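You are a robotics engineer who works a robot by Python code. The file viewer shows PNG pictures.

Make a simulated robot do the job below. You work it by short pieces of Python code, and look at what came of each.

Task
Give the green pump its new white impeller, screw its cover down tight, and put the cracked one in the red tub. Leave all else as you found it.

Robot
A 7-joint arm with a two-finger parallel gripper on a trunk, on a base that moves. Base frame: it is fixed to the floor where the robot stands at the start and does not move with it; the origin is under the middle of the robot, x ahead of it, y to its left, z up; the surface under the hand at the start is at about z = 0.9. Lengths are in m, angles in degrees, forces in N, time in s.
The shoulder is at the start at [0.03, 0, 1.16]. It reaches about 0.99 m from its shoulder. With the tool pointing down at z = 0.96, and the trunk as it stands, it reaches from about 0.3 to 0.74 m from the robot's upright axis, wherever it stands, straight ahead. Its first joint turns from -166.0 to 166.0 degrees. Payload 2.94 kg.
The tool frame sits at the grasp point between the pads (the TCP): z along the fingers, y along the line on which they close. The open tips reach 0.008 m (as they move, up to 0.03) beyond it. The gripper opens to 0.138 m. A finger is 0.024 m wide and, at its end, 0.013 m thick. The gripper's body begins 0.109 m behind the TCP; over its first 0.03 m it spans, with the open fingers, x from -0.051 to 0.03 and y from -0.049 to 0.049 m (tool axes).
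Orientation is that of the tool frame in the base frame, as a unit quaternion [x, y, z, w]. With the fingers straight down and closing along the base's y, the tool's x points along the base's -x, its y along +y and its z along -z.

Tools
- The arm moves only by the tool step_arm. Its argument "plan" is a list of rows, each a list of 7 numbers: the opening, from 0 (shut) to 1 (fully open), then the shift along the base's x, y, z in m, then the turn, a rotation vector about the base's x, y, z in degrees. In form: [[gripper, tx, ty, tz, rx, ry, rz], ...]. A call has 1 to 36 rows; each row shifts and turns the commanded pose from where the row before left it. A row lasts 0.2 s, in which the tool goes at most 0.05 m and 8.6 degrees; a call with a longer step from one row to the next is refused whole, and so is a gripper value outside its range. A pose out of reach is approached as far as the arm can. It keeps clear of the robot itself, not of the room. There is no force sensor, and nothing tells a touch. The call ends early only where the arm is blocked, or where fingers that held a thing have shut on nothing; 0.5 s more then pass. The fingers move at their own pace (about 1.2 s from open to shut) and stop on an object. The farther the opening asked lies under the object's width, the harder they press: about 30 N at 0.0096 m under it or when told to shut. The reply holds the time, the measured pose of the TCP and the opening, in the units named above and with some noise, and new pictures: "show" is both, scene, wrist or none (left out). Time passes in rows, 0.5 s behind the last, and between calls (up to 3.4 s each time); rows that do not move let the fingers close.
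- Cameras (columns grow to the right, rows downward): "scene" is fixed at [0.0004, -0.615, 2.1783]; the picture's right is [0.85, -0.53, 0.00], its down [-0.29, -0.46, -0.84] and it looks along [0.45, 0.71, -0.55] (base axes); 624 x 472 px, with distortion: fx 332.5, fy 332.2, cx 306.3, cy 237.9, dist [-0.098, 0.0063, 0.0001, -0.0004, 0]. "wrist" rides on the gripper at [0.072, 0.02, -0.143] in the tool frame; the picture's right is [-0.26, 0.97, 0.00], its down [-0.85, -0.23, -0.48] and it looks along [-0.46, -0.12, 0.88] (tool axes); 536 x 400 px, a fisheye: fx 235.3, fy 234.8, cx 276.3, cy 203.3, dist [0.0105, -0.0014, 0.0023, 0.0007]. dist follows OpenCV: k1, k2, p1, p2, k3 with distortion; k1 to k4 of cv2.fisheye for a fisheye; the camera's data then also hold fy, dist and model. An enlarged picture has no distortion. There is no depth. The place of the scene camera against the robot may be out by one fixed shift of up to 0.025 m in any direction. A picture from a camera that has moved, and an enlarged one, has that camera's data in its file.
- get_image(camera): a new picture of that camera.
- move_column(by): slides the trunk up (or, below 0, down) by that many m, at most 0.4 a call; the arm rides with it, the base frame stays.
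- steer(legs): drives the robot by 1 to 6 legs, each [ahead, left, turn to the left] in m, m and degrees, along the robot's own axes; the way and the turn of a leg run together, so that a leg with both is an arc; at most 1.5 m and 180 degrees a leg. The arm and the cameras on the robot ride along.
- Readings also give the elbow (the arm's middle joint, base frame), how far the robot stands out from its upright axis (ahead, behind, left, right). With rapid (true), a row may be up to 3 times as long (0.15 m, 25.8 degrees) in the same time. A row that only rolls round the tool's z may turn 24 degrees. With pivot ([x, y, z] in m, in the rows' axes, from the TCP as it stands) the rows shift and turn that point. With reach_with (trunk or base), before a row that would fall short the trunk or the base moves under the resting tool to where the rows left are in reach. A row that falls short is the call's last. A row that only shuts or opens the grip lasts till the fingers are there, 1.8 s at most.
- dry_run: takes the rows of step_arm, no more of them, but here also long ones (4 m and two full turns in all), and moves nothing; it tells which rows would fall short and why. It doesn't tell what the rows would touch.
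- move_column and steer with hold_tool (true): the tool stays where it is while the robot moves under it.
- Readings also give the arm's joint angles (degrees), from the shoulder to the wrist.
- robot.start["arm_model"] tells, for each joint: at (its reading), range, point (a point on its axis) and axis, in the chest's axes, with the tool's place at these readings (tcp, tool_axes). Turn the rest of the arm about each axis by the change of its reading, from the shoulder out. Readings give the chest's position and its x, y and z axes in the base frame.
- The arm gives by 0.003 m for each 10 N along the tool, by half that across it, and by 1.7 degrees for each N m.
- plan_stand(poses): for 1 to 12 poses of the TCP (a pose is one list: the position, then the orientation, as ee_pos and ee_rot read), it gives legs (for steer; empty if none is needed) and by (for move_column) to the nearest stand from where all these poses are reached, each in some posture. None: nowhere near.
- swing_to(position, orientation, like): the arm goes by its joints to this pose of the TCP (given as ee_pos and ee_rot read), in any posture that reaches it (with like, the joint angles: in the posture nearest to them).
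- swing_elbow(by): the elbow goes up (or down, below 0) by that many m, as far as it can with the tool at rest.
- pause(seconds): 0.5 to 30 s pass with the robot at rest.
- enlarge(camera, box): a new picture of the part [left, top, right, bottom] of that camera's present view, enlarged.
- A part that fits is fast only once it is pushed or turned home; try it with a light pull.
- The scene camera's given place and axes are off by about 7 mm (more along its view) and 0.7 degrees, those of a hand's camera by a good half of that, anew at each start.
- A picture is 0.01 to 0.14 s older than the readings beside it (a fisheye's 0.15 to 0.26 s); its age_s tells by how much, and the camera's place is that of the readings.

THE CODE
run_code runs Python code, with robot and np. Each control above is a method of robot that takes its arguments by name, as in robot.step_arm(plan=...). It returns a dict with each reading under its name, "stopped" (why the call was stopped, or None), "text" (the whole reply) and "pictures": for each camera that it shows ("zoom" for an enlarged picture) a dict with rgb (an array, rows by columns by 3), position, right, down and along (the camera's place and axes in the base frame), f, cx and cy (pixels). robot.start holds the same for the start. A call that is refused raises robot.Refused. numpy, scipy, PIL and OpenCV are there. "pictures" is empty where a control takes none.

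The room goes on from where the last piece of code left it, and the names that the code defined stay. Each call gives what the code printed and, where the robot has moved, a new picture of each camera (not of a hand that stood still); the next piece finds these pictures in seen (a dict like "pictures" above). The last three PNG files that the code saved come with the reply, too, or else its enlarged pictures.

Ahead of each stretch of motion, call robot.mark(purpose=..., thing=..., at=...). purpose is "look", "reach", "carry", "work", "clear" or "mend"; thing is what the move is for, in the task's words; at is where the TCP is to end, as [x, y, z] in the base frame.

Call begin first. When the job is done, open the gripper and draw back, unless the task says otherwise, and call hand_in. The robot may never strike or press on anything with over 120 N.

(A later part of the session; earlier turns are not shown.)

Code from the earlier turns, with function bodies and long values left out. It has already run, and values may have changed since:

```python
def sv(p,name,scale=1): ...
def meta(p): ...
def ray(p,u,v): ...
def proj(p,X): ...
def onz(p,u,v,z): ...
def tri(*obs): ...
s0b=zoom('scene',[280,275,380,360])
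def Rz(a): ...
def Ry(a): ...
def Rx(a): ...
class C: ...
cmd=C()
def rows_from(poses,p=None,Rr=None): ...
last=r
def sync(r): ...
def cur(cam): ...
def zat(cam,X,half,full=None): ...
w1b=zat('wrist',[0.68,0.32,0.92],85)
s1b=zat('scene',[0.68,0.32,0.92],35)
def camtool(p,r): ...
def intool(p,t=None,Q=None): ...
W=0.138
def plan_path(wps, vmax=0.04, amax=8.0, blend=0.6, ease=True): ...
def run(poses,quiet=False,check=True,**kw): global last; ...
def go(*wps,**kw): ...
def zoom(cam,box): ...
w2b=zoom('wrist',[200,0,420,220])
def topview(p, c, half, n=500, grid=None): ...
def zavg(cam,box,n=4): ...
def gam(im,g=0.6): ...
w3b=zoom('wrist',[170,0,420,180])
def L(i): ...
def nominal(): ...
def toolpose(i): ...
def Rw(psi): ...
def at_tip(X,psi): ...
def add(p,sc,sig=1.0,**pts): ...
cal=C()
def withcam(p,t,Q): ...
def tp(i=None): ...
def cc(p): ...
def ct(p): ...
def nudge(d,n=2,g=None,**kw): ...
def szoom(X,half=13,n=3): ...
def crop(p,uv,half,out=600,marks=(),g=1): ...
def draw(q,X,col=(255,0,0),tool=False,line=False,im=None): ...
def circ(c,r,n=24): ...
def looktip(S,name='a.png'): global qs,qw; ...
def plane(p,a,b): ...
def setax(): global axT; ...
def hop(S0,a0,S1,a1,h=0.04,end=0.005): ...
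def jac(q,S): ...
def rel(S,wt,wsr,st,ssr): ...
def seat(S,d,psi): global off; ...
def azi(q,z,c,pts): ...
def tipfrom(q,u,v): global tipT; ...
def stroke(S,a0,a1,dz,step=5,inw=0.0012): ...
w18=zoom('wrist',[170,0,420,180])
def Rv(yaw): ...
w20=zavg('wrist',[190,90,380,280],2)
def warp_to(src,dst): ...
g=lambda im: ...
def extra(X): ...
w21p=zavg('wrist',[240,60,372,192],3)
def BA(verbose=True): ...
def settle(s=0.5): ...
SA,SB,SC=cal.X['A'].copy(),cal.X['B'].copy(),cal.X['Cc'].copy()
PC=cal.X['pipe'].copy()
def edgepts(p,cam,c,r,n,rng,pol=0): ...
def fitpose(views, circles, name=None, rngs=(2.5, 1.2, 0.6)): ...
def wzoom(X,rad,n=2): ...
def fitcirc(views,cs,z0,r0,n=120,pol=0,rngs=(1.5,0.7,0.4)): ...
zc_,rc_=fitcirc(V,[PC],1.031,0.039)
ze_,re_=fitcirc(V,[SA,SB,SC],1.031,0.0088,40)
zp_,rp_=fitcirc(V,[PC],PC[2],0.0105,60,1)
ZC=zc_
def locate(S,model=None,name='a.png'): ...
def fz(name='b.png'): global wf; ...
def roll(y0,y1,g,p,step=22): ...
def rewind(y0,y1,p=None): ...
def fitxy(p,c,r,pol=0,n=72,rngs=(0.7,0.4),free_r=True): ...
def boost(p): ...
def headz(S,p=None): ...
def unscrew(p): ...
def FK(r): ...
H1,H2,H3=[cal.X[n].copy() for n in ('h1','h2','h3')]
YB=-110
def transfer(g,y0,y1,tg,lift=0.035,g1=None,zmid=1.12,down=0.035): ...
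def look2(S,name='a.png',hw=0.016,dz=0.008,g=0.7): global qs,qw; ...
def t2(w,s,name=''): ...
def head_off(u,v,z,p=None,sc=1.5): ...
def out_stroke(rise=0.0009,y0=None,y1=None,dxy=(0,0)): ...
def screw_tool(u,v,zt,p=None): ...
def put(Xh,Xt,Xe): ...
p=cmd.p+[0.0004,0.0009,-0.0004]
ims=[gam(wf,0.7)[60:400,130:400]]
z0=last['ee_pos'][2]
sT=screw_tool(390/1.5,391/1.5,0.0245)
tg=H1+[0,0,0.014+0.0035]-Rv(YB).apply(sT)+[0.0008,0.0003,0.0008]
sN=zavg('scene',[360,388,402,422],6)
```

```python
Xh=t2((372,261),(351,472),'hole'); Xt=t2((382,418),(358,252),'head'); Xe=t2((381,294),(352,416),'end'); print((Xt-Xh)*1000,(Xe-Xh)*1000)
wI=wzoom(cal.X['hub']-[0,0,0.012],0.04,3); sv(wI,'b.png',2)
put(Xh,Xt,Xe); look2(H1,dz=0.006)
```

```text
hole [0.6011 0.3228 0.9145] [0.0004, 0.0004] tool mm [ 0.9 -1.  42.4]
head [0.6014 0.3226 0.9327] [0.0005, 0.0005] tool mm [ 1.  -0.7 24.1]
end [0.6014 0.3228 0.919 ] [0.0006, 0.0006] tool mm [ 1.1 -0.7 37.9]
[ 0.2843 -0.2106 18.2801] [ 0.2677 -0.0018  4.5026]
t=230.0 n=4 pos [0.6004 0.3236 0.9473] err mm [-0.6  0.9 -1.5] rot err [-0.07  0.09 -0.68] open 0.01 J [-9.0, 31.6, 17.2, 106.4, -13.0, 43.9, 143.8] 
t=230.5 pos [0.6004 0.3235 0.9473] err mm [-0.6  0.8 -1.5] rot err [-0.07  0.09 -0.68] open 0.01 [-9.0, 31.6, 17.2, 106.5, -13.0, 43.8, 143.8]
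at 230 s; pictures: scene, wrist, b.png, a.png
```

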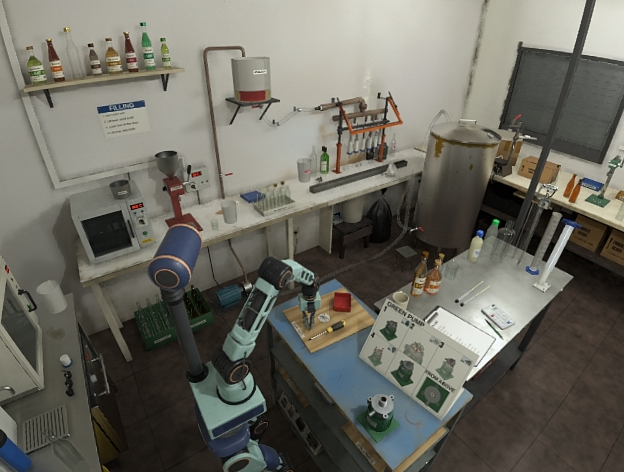

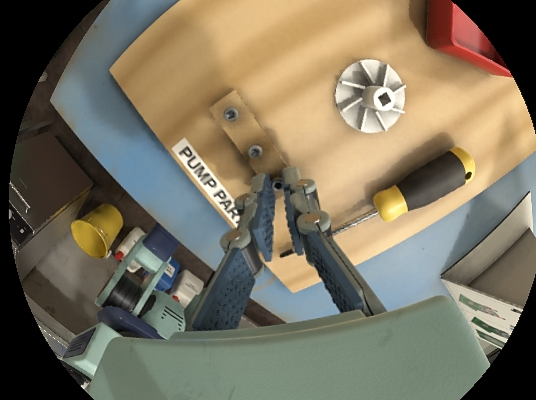

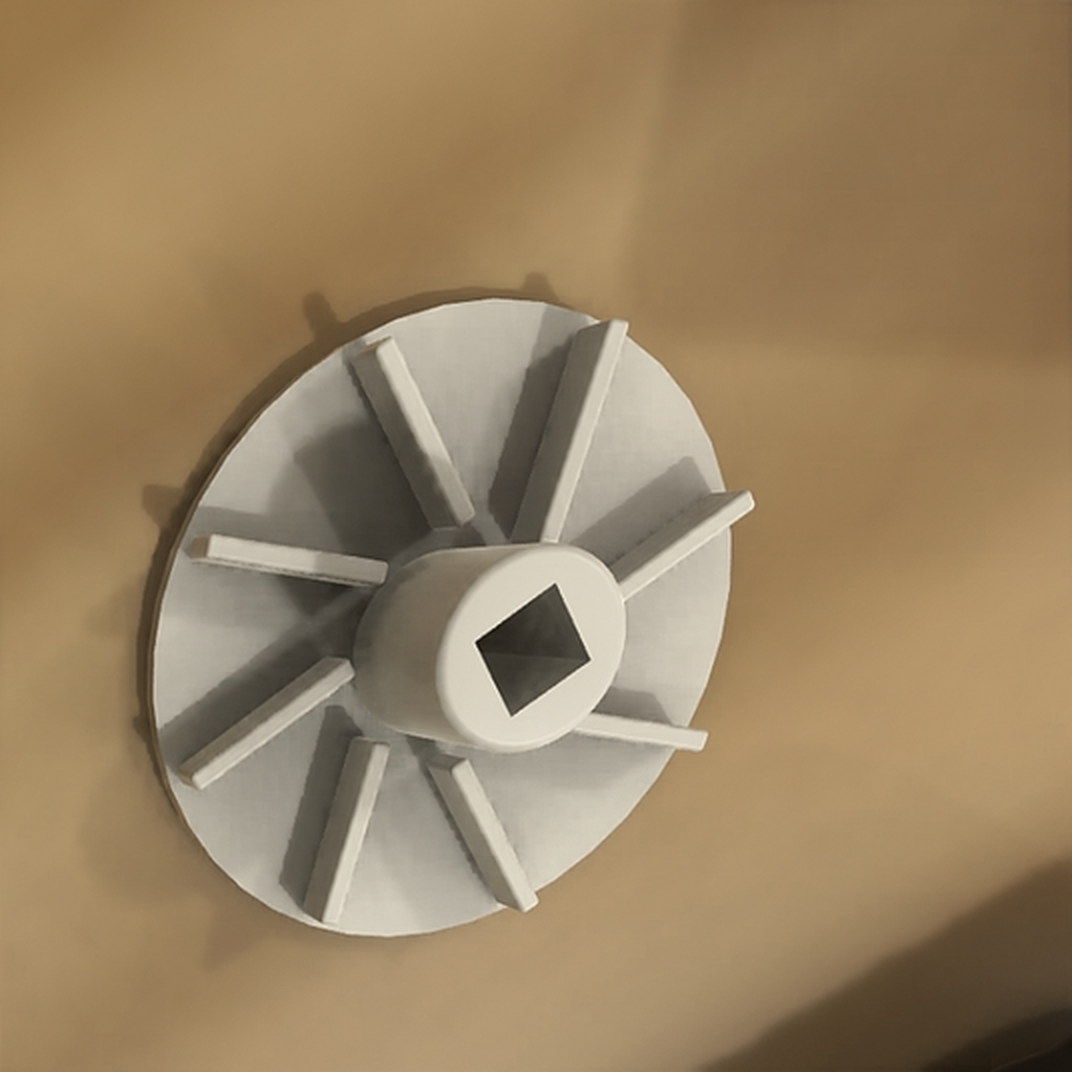

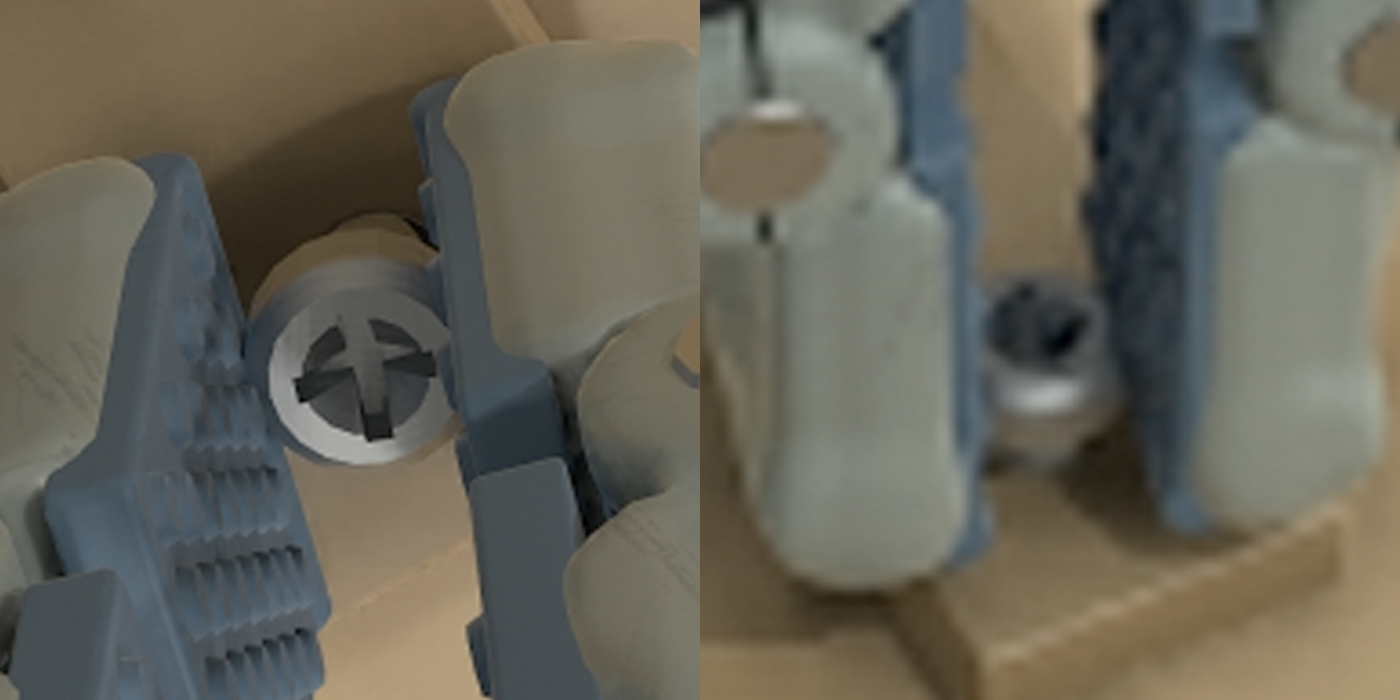

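```python
p=cmd.p+[0.0004,-0.0003,-0.0005]
robot.mark(purpose='clear',thing='cover screw',at=(p+[0,0,0.03]).tolist())
run([(0,p,cmd.R),(0.0175/W,p,cmd.R)])
Xp,_,_=fitxy(sN,np.r_[PC[:2],zp_],rp_,1,rngs=(2,1)); print(Xp)
YC=-125
tg=np.r_[Xp[:2]+[0.0003,0.0003],1.072]
robot.mark(purpose='reach',thing='cover',at=tg.tolist())
ps=transfer(0.0175/W,YB,YC,tg,lift=0.03,g1=0.045/W,down=0.055)
for g_,p_,Q_ in ps[-6:]: print(g_*W,p_)
run(ps); settle(); locate(PC); sv(szoom(PC-[0,0,0.03],22,2),'b.png',1.5); sv(szoom(H2,14,4),'c.png',1.5)
```

```text
t=231.2 n=2 pos [0.5997 0.323  0.9457] err mm [-1.7  0.6 -2.6] rot err [-0.07  0.09 -0.68] open 0.0176 J [-9.1, 31.7, 17.2, 106.6, -13.1, 43.6, 143.9] 
[ 0.572  -0.2092  1.0602]
0.040857823808151304 [ 0.5766 -0.1289  1.1285]
0.04308547857502261 [ 0.5743 -0.1719  1.1279]
0.04463499412172512 [ 0.5726 -0.2018  1.1187]
0.044986806630607674 [ 0.5723 -0.2086  1.098 ]
0.04499997183029716 [ 0.5723 -0.2089  1.0794]
0.045 [ 0.5723 -0.2089  1.072 ]
t=235.2 n=18 pos [ 0.5736 -0.208   1.0703] err mm [ 1.3  0.9 -1.7] rot err [ 0.1   0.05 -0.74] open 0.0429 J [40.8, 29.7, 1.1, 84.7, -0.5, 65.7, 85.8] 
t=235.7 pos [ 0.5737 -0.2079  1.07  ] err mm [ 1.4  1.  -2. ] rot err [ 0.1   0.05 -0.74] open 0.0429 [40.8, 29.7, 1.1, 84.7, -0.5, 65.7, 85.8]
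fit d [ 0.47 -0.   -0.6  -0.69  1.05  1.36] inliers 137 / 169 rms 0.33
S in tool mm [-0.54  0.07 39.06] gap 10.77 world offset of tips [0.27 0.46] act-cmd [ 0.9 -0.5 -1.9]
at 236 s; pictures: scene, wrist, a.png, b.png, c.png
```

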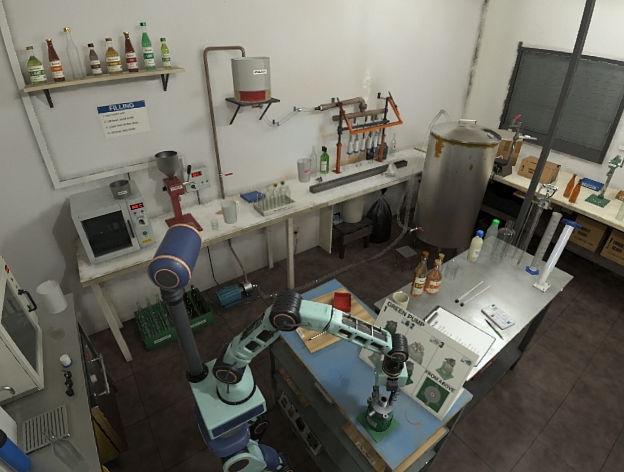

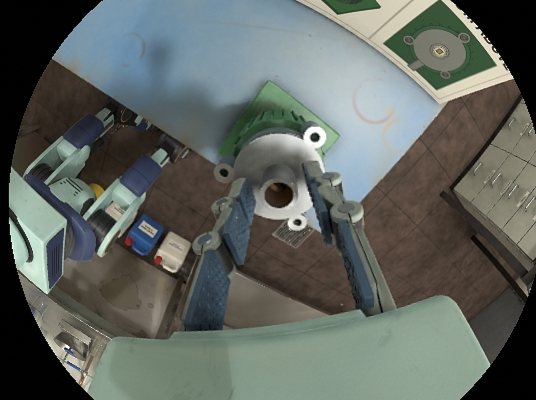

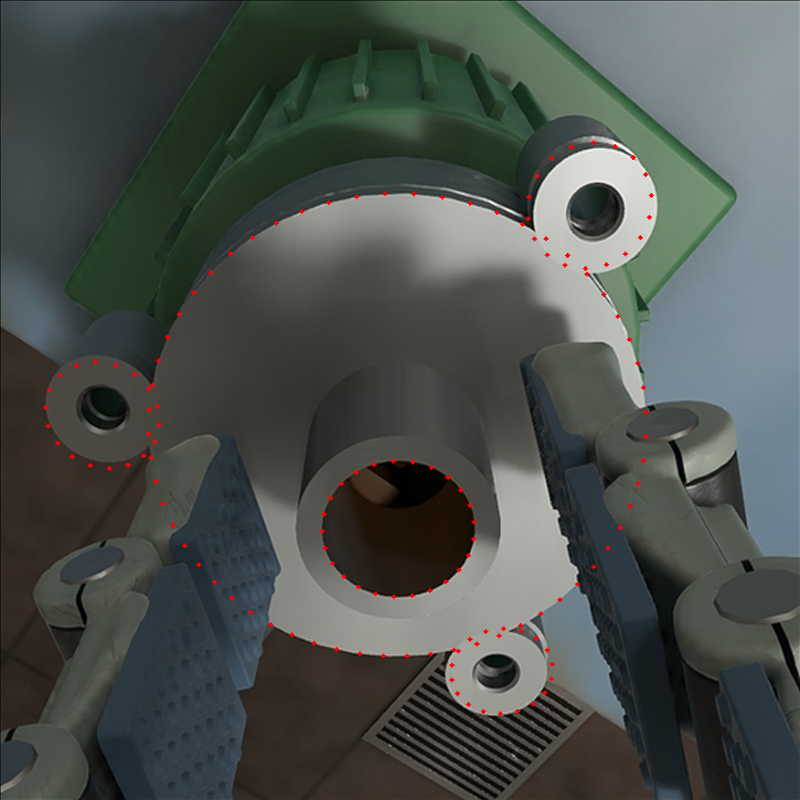

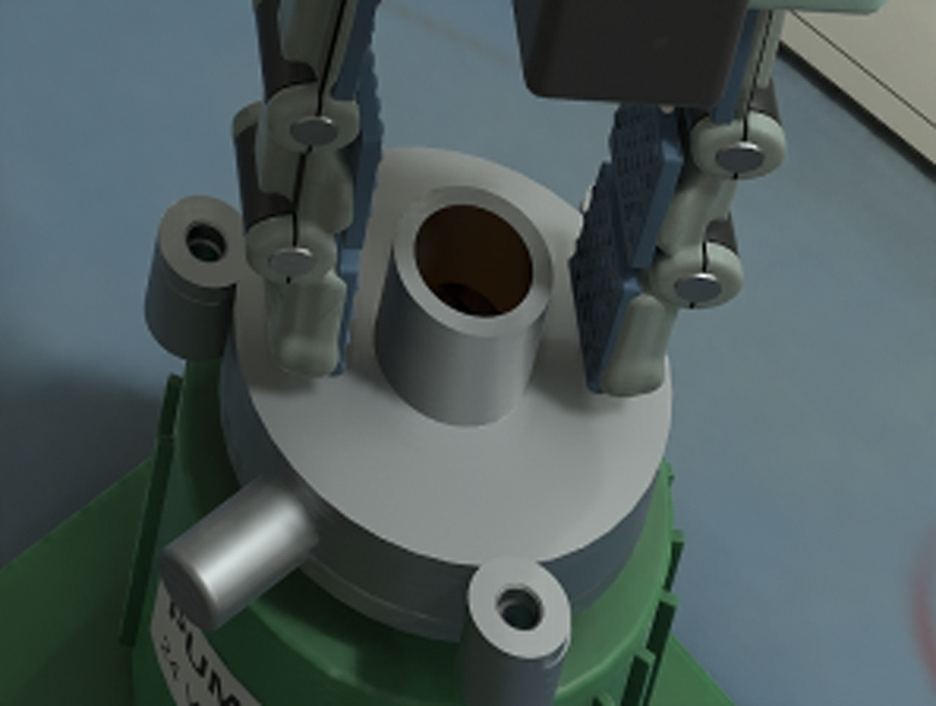

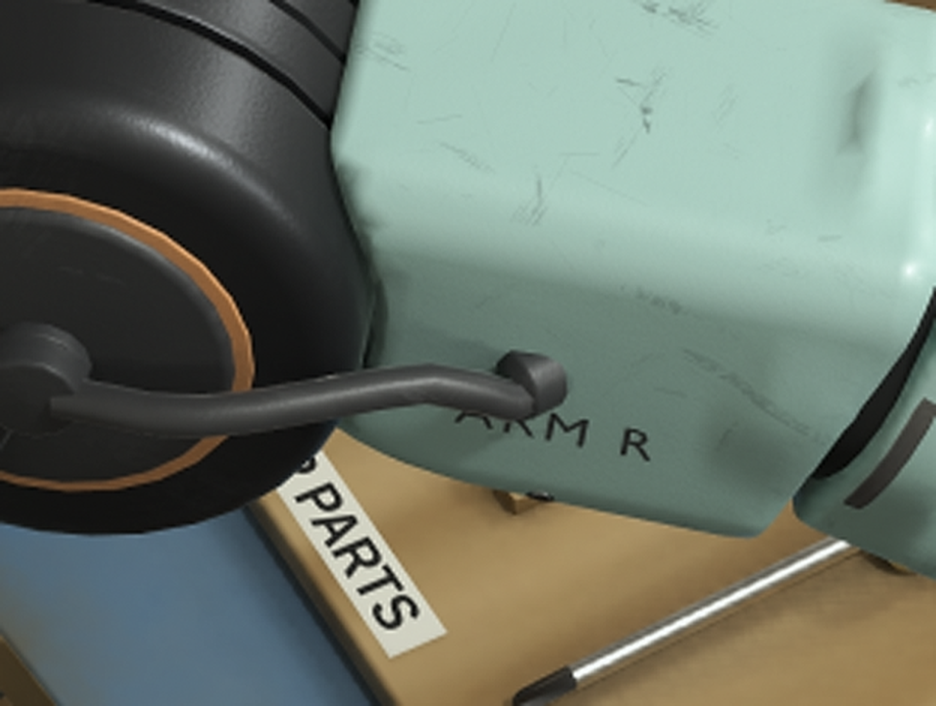

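```python
p=cmd.p.copy(); PCOV=np.array([0.58,-0.05,0.9465])
robot.mark(purpose='carry',thing='cover',at=PCOV.tolist())
run([(0,p,cmd.R),(0,p+[0,0,0.004],cmd.R),(0,p+[0,0,0.014],cmd.R),(0,p+[0,0,0.028],cmd.R)]); settle()
sv(szoom(PC-[0,0,0.03],22,2),'b.png',1.5); wC=wzoom(PC-[0,0,0.01],0.06); sv(wC,'a.png',1.5)
```

```text
t=237.4 n=4 pos [ 0.5718 -0.2072  1.097 ] err mm [-0.5  1.7 -3. ] rot err [ 0.1   0.05 -0.74] open 0.0278 J [40.7, 28.2, 0.8, 82.6, -0.3, 69.3, 85.6] 
t=237.9 pos [ 0.5718 -0.2071  1.0969] err mm [-0.5  1.8 -3.1] rot err [ 0.1   0.05 -0.74] open 0.0278 [40.7, 28.2, 0.8, 82.6, -0.3, 69.3, 85.6]
at 238 s; pictures: scene, wrist, b.png, a.png
```

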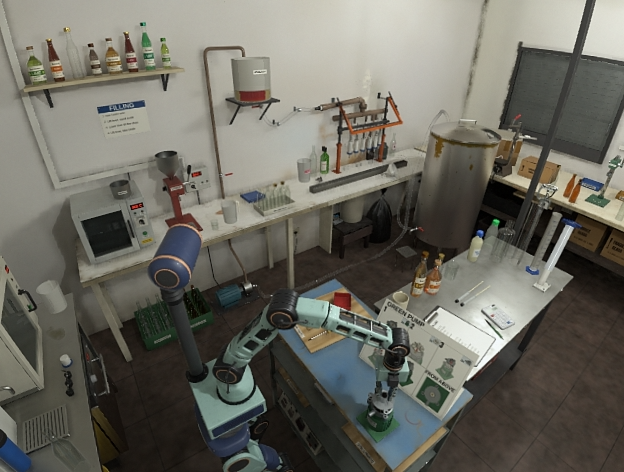

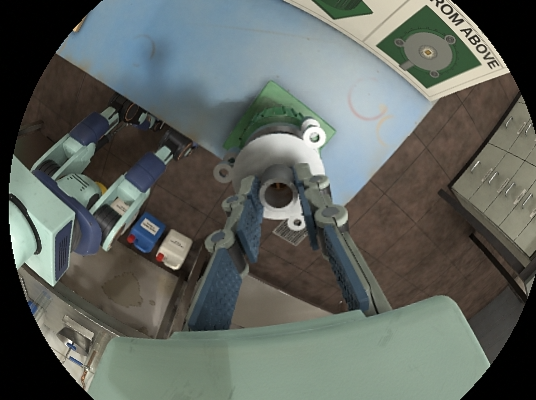

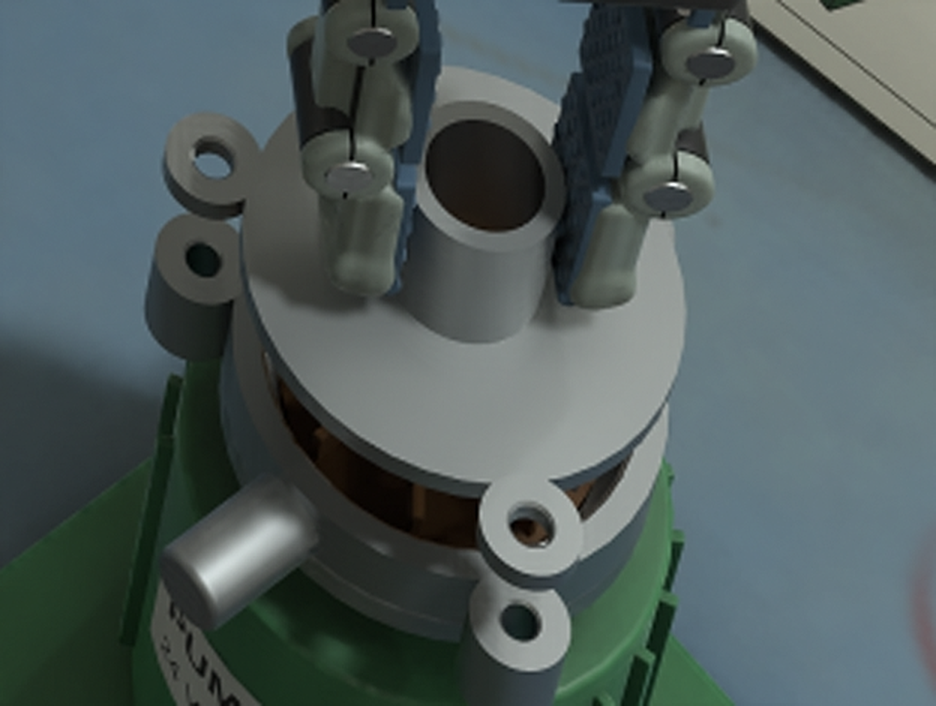

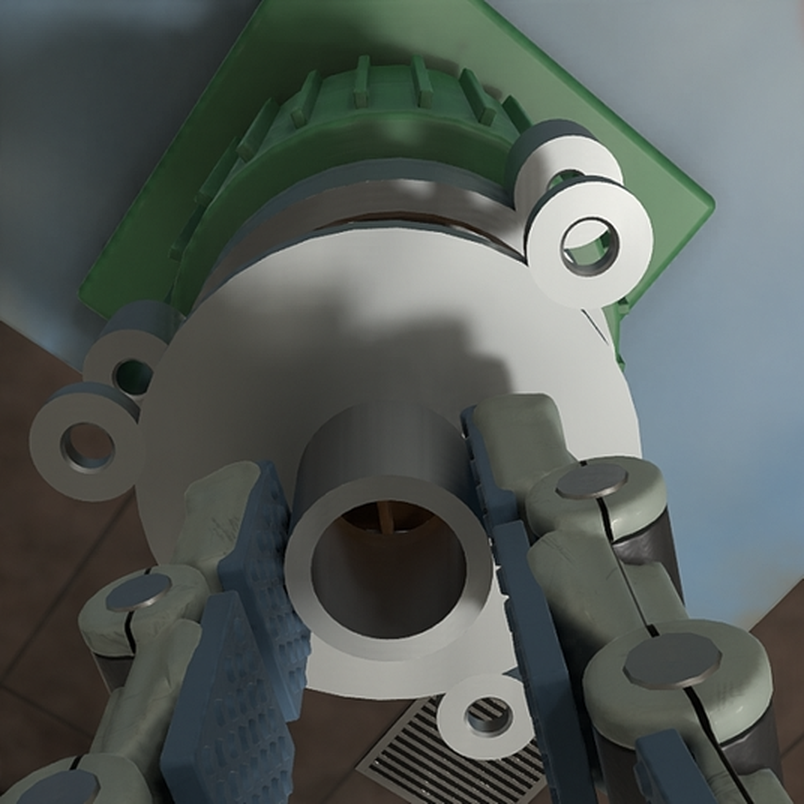

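```python
PCOV=np.array([0.58,-0.05,0.9440]); p=cmd.p.copy(); Rc=cmd.R
run(plan_path([(0,p+[0,0.012,0.012],Rc,0.025),(0,[0.578,-0.085,1.10],Rc),(0,[0.58,-0.053,1.04],Rc),(0,PCOV+[0,0,0.012],Rc),(0,PCOV,Rc,0.008)])); settle()
sv(szoom(PCOV-[0,0,0.035],22,2),'a.png',1.5); sO=zavg('scene',[360,388,402,422],6); sv(gam(sO,0.8),'b.png',2)
```

```text
t=240.3 n=10 pos [ 0.5794 -0.0494  0.946 ] err mm [-0.6  0.6  2. ] rot err [ 0.1   0.05 -0.74] open 0.0278 J [27.5, 29.0, 3.9, 109.9, -2.7, 41.2, 103.4] 
t=240.8 pos [ 0.5793 -0.0495  0.946 ] err mm [-0.7  0.5  2. ] rot err [ 0.1   0.05 -0.74] open 0.0278 [27.5, 29.0, 3.9, 109.9, -2.7, 41.2, 103.4]
at 241 s; pictures: scene, wrist, a.png, b.png
```

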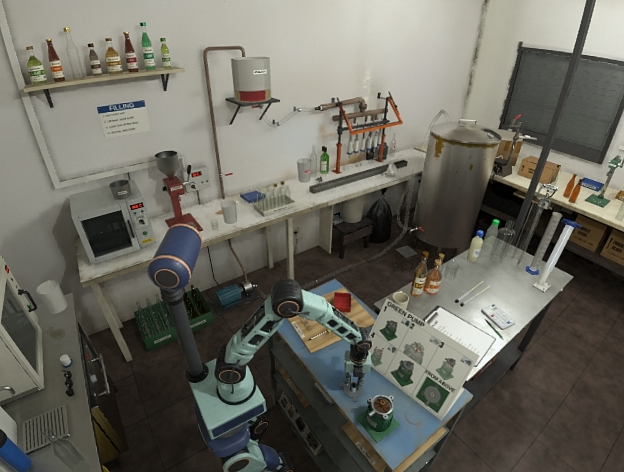

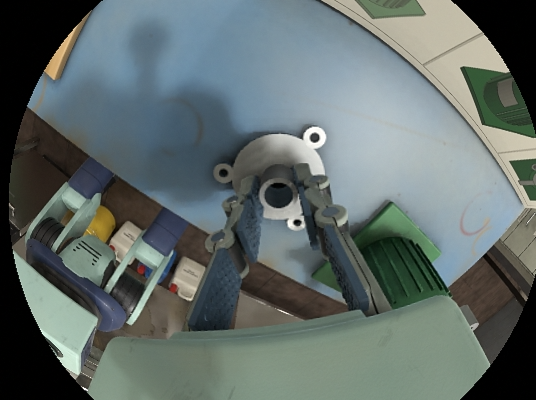

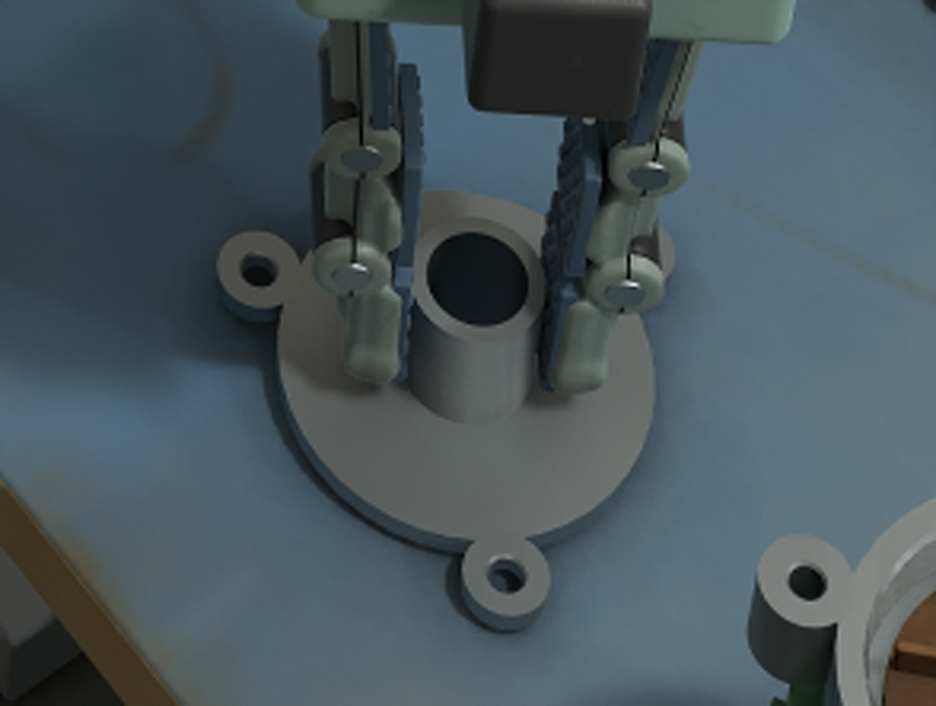

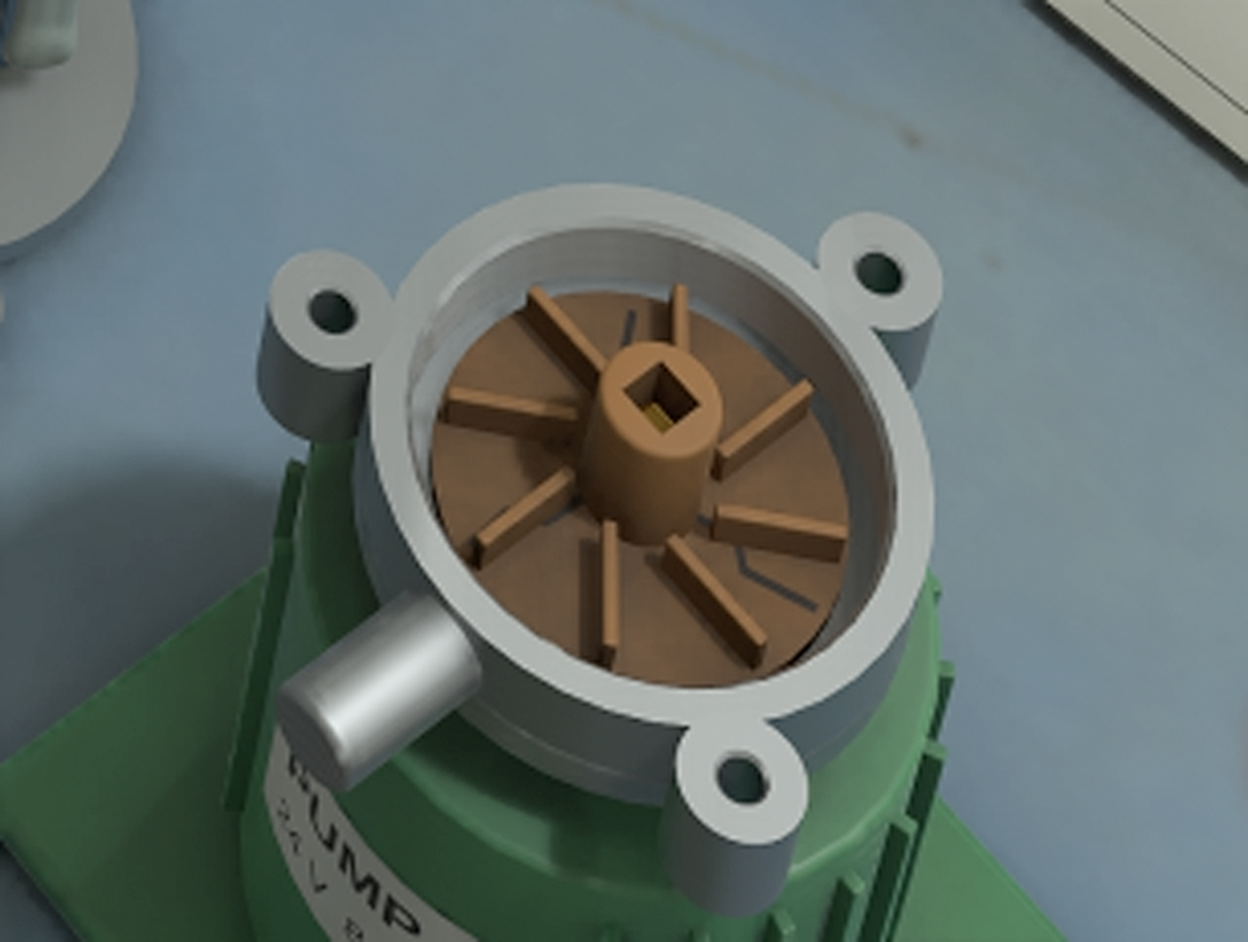

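```python
print(tri((cc(sO),910/2,137/2),(cc(w21p),40/2,315/2)),tri((cc(sO),993/2,262/2),(cc(w20),307/2,24/2)))
ZH=ZC-0.0048
def holes(s,guess):
    out=[]
    for G in guess:
        X,r_,n_=fitxy(s,np.r_[G[:2],ZH],0.0034,1,40,rngs=(1.8,1)); E,r2,n2=fitxy(s,X,re_,0,60,rngs=(1,0.7)); print(X,r_,n_,E,r2,n2); out.append((X+E)/2)
    return out
TA,TB,TC=holes(sO,[onz(cc(sO),u/2,v/2,ZH) for u,v in [(332,310),(742,779),(880,272)]]); PM=(TA+TB+TC)/3
def yaw3(A,B,Cc_):
    m=(A+B+Cc_)/3; return np.mean([(np.degrees(np.arctan2(*(X-m)[1::-1]))-a+180)%360-180 for X,a in ((A,120),(B,-120),(Cc_,0))])
print(PM,yaw3(TA,TB,TC),yaw3(SA,SB,SC))
o,dv=ray(cc(sO),661/2,397/2); s_=((PM-o)[:2]@dv[:2])/(dv[:2]@dv[:2]); HUBO=o+s_*dv; print('old hub top',HUBO)
def sq(p,z,pts,sc):
    X=np.array([onz(cc(p),u/sc,v/sc,z) for u,v in pts]); m=X.mean(0); D=X-m; a=np.degrees(np.angle(np.sum(np.exp(4j*(np.arctan2(D[:,1],D[:,0])-np.pi/4))))/4)
    print('centre',m,'side',round(np.linalg.norm(D,axis=1).mean()*2**.5*1e3,2),'yaw',round(a,2)); return m,a
sq(sO,HUBO[2],[(660,361),(699,402),(662,434),(623,392)],2)
sq(w21p,HUBO[2]-0.004,[(444,587),(471,623),(428,659),(399,623)],2)
HN,an=sq(wI,cal.X['hub'][2],[(555,583),(592,660),(511,717),(474,643)],2)
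print('hub r',[np.linalg.norm((onz(cc(wI),u/2,v/2,HN[2]-0.001)-HN)[:2]) for u,v in [(626,615),(520,750),(550,543)]])
fitcirc([wI,w3b,w18,w2b],[HN],0.911,0.029,80,-1,rngs=(2,1,0.5))
print('vane',tri((cc(wI),751/2,501/2),(cc(w3b),851/2,807/2)))
```

```text
(array([ 0.6248, -0.1978,  1.0442]), [0.004, 0.004]) (array([ 0.6301, -0.2023,  1.0229]), [0.0124, 0.0124])
[ 0.5473 -0.1705  1.0262] 0.003283589244347426 41 [ 0.5477 -0.1701  1.0262] 0.008832421781212435 40
[ 0.5505 -0.2502  1.0262] 0.003281793189525219 38 [ 0.5508 -0.2498  1.0262] 0.008822165233901197 50
[ 0.6178 -0.2075  1.0262] 0.0032623195564048186 40 [ 0.6183 -0.2073  1.0262] 0.008779433470268385 50
[ 0.5721 -0.2092  1.0262] 2.276008516903886 2.8332379086629467
old hub top [ 0.572  -0.2092  1.039 ]
centre [ 0.572  -0.2092  1.039 ] side 7.45 yaw 4.27
centre [ 0.5734 -0.2101  1.035 ] side 5.79 yaw 4.37
centre [0.7001 0.338  0.9346] side 7.78 yaw 1.85
hub r [np.float64(0.008646179461854442), np.float64(0.00834849204325828), np.float64(0.008550087274768118)]
z,r mm [911.25  29.15] 120 215
vane (array([0.7063, 0.3446, 0.9614]), [0.0017, 0.0017])
at 241 s; pictures: none, as the robot has not moved
```

```python
p=cmd.p-[0,0,0.002]
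robot.mark(purpose='clear',thing='cover',at=(p+[0,0,0.05]).tolist())
run([(0,p,Rc),(0,p,Rc)]); PCOV=p.copy()
YI=-131
tg=np.r_[PM[:2]+[0,-0.0005],HUBO[2]-0.013+0.0295+0.001]
run([(0.045/W,p,Rc)])
robot.mark(purpose='reach',thing='cracked impeller',at=tg.tolist())
run(plan_path([(0.045/W,p+[0,0,0.04],Rc,0.03),(0.04/W,[0.58,-0.065,1.07],Rc),(0.032/W,[0.576,-0.15,1.115],Rv(-128)),(0.029/W,tg+[0,0.002,0.042],Rv(YI),0.03),(0.029/W,tg+[0,0,0.008],Rv(YI),0.02),(0.029/W,tg,Rv(YI),0.01)])); settle()
HOU=[(PM,rc_,120,0)]+[(S,re_,36,0) for S in (TA,TB,TC)]+[(S,0.0033,24,1) for S in (TA,TB,TC)]
locate(PM,HOU); sv(szoom(PC-[0,0,0.03],22,2),'b.png',1.5)
```

```text
t=241.3 n=2 pos [ 0.5793 -0.0495  0.946 ] err mm [-0.7  0.5  4. ] rot err [ 0.1   0.05 -0.74] open 0.0278 J [27.5, 29.1, 3.9, 109.8, -2.7, 41.3, 103.4] 
t=242.1 n=1 pos [ 0.578  -0.0495  0.9422] err mm [-2.   0.5  0.2] rot err [ 0.1   0.05 -0.74] open 0.0453 J [27.5, 29.3, 3.8, 110.0, -2.7, 40.8, 103.4] 
t=245.0 n=12 pos [ 0.5714 -0.211   1.0544] err mm [-0.7 -1.3 -2.1] rot err [-0.06 -0.15 -0.74] open 0.0284 J [40.1, 30.4, -0.4, 86.1, 0.3, 63.3, 90.9] 
t=245.5 pos [ 0.5714 -0.211   1.0545] err mm [-0.7 -1.3 -2. ] rot err [-0.06 -0.15 -0.74] open 0.0284 [40.1, 30.4, -0.3, 86.1, 0.3, 63.2, 91.0]
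fit d [ 0.07  0.51  0.63 -1.58  0.78  0.8 ] inliers 163 / 220 rms 0.3
S in tool mm [ 2.64 -0.55 24.89] gap -3.41 world offset of tips [-1.34 -2.34] act-cmd [-1.4 -1.8 -0.6]
at 245 s; pictures: scene, wrist, a.png, b.png
```

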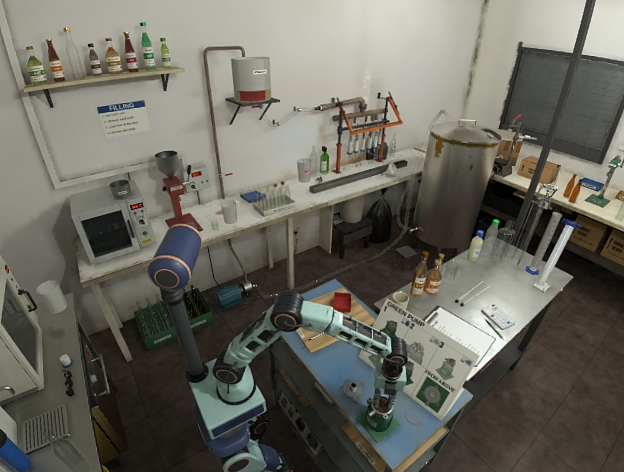

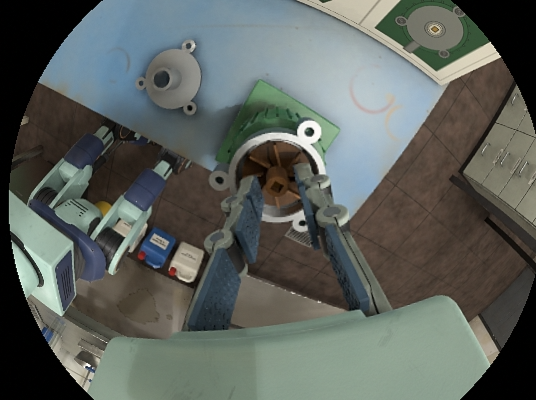

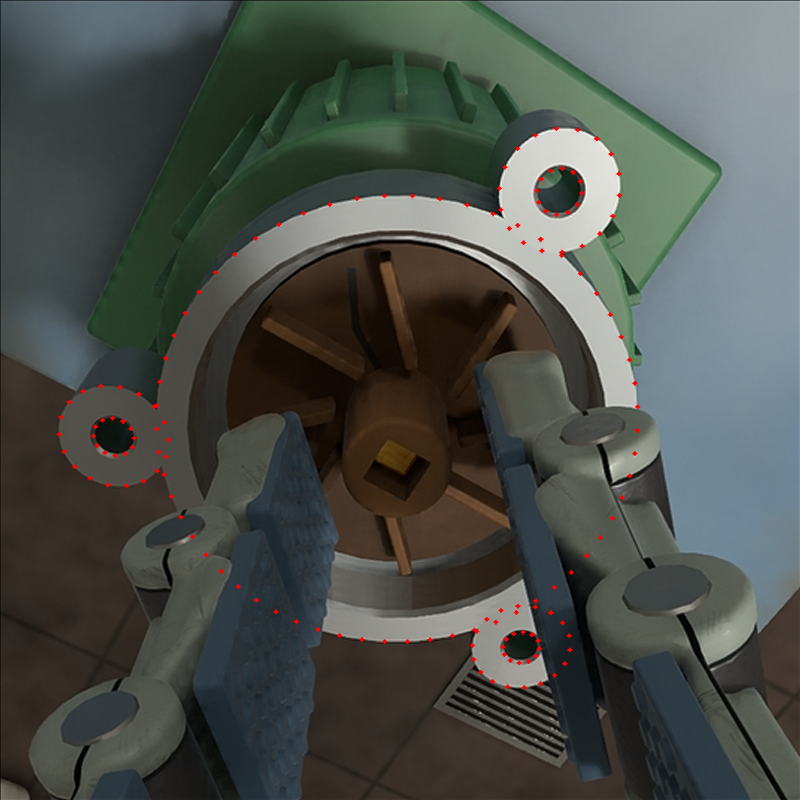

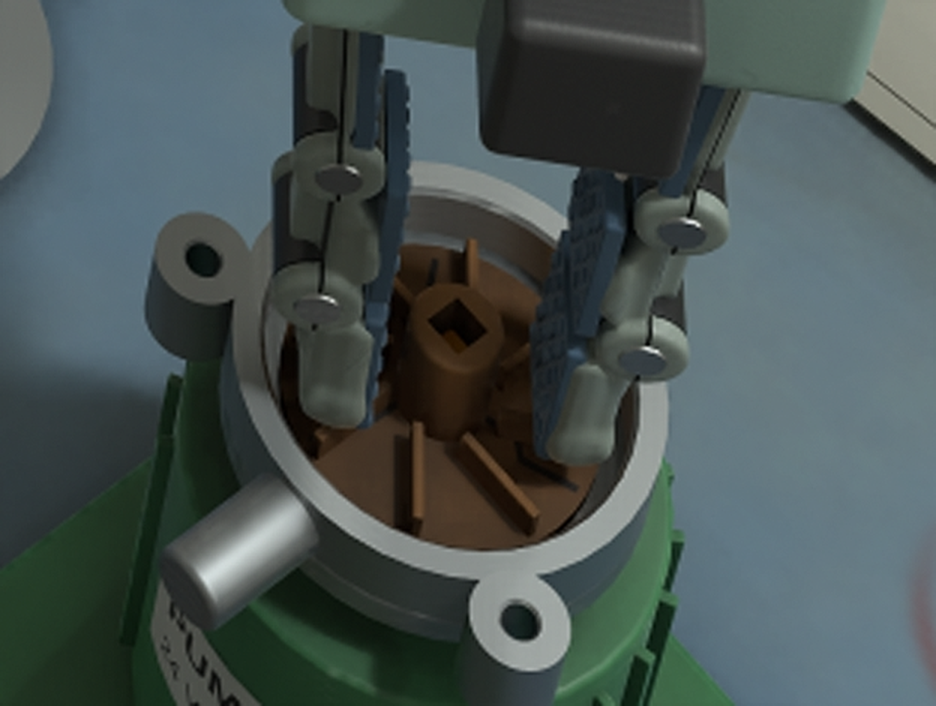

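```python
wO=wzoom(PM,0.05,3)
p=cmd.p+[0.0012,0.002,0]
robot.mark(purpose='work',thing='cracked impeller',at=(p+[0,0,0.03]).tolist())
run([(cmd.g,p,cmd.R),(0,p,cmd.R)]+[(0,p+[0,0,z_],cmd.R) for z_ in (0.003,0.006,0.009)]); settle()
sv(szoom(PC-[0,0,0.03],22,2),'b.png',1.5); sv(wzoom(PM,0.058),'a.png',1.5)
```

```text
t=247.2 n=5 pos [ 0.5716 -0.2088  1.0639] err mm [-1.7 -1.1 -1.6] rot err [-0.31 -0.14 -0.74] open 0.0173 J [39.8, 29.7, -0.4, 85.7, 0.3, 64.3, 91.2] 
t=247.7 pos [ 0.5713 -0.2088  1.0641] err mm [-2.  -1.1 -1.4] rot err [-0.22 -0.35 -0.69] open 0.0173 [39.8, 29.6, -0.5, 85.8, 0.2, 64.2, 91.2]
at 248 s; pictures: scene, wrist, b.png, a.png
```

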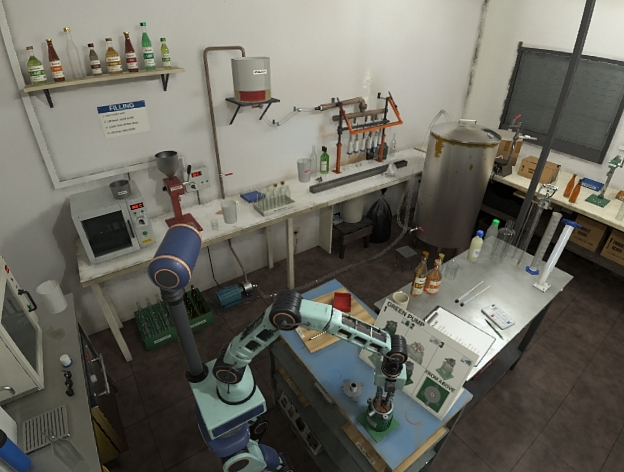

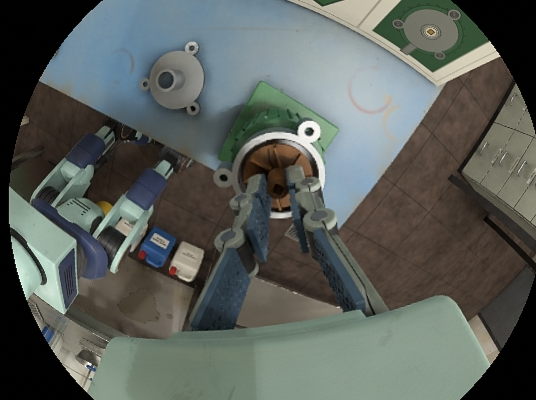

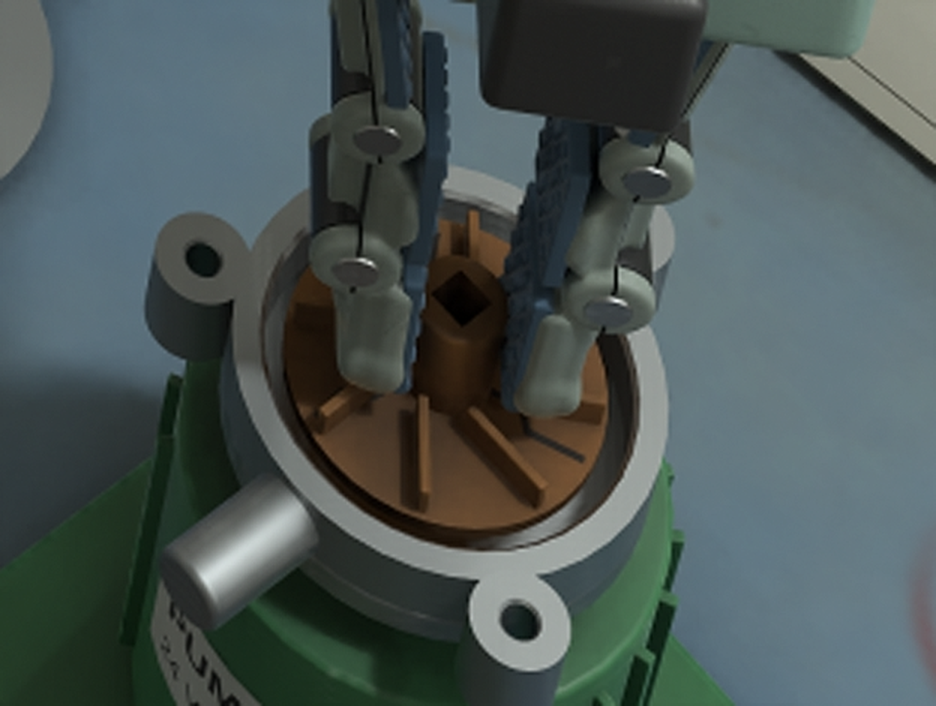

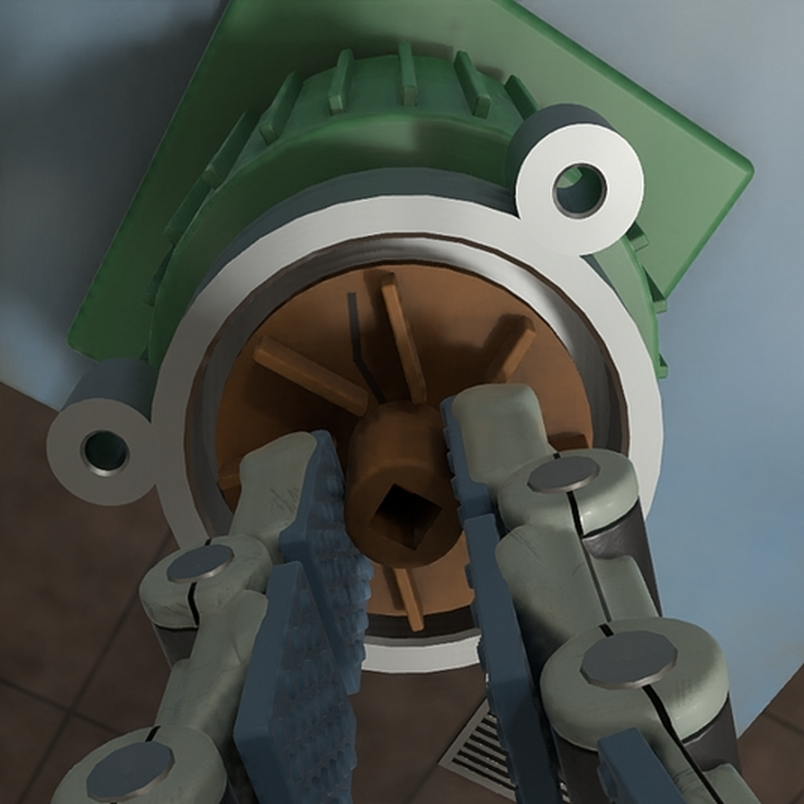

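```python
cs=[]
for a,b in [((556,808),(329,172)),((455,965),(424,178)),((642,1035),(424,101))]:
    X,e=tri((cc(w1b),a[0]/2,a[1]/2),(cc(s0b),*b)); print(X,e)
print(onz(cc(s1b),822/2,262/2,0.9093),onz(cc(s1b),1122/2,288/2,0.9093))
for zr in (0.94,0.945,0.95):
    cs=np.array([onz(cc(s0b),u,v,zr) for u,v in [(329,172),(424,178),(424,101),(333,96)]]); print(zr,cs.mean(0),cs[0],cs[1],np.linalg.norm(cs[0]-cs[1]),np.linalg.norm(cs[1]-cs[2]))
TUB=np.array([onz(cc(s0b),u,v,0.945) for u,v in [(329,172),(424,178),(424,101),(333,96)]]).mean(0)
tg=np.r_[TUB[:2],0.9093+0.003+0.0425+0.004]
print(robot.dry_run(plan=rows_from([(0,cmd.p+[0,0,0.05],cmd.R),(0,[0.63,0.15,1.1],Rv(-110)),(0,tg+[0,0,0.06],Rv(-100)),(0,tg,Rv(-100))]))['text'])
```

```text
[0.768  0.354  0.9409] [0.0009, 0.0009]
[0.8386 0.3012 0.9403] [0.0, 0.0]
[0.9044 0.3845 0.9392] [0.0006, 0.0006]
[0.7693 0.3559 0.9093] [0.8374 0.3017 0.9093]
0.94 [0.8358 0.3693 0.94  ] [0.7676 0.3545 0.94  ] [0.8388 0.3014 0.94  ] 0.0888480674426062 0.1058237060066177
0.945 [0.8324 0.3653 0.945 ] [0.7644 0.3506 0.945 ] [0.8353 0.2976 0.945 ] 0.08848210887185244 0.10538782604527733
0.95 [0.8289 0.3613 0.95  ] [0.7612 0.3466 0.95  ] [0.8318 0.2939 0.95  ] 0.08811615030109855 0.10495194608393693
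would fall short: row 3, 4 (row 3: the arm is stretched; short by 0.01 m and 0.0 degrees; another posture of the arm reaches the last pose; with reach_with the robot looks for a place from which the rows are in reach)
at 248 s; pictures: scene, wrist
```

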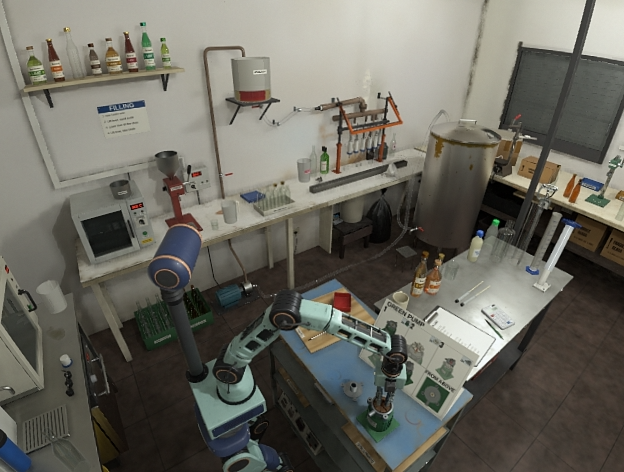

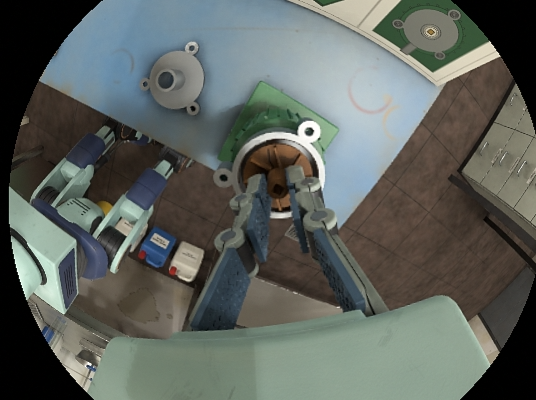

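```python
TUB=np.array([0.834,0.368,0.912]); Rt_=Rz(19)*Ry(-6)*Rz(-19)*Rv(-120)
tg=TUB+[0,0,0.0055]-Rt_.apply([0,0,0.0422]); print(tg)
robot.mark(purpose='carry',thing='cracked impeller',at=tg.tolist())
p=cmd.p.copy()
ps=plan_path([(0,p+[0,0,0.018],cmd.R,0.008),(0,p+[0,0.003,0.04],cmd.R,0.025),(0,[0.60,-0.05,1.11],Rv(-127)),(0,[0.67,0.18,1.085],Rv(-122)),(0,tg+[-0.004,-0.004,0.06],Rt_),(0,tg+[0,0,0.01],Rt_,0.025),(0,tg,Rt_,0.01)],vmax=0.045)
run(ps); settle(); sv(szoom(TUB+[0,0,0.02],22,2),'a.png',1.5); sS=zavg('scene',[360,388,402,422],8); sv(gam(sS,0.8),'b.png',2)
```

```text
[0.8298 0.3666 0.9595]
t=252.4 n=22 pos [0.8296 0.3675 0.9594] err mm [-0.2  0.9 -0.1] rot err [ 0.37  0.12 -0.69] open 0.0173 J [-14.8, 62.3, 10.5, 45.0, -9.8, 67.3, 143.0] 
t=252.9 pos [0.8295 0.3674 0.9594] err mm [-0.3  0.8 -0.1] rot err [ 0.21  0.16 -0.7 ] open 0.0173 [-14.7, 62.3, 10.5, 45.1, -9.8, 67.3, 143.0]
at 253 s; pictures: scene, wrist, a.png, b.png
```

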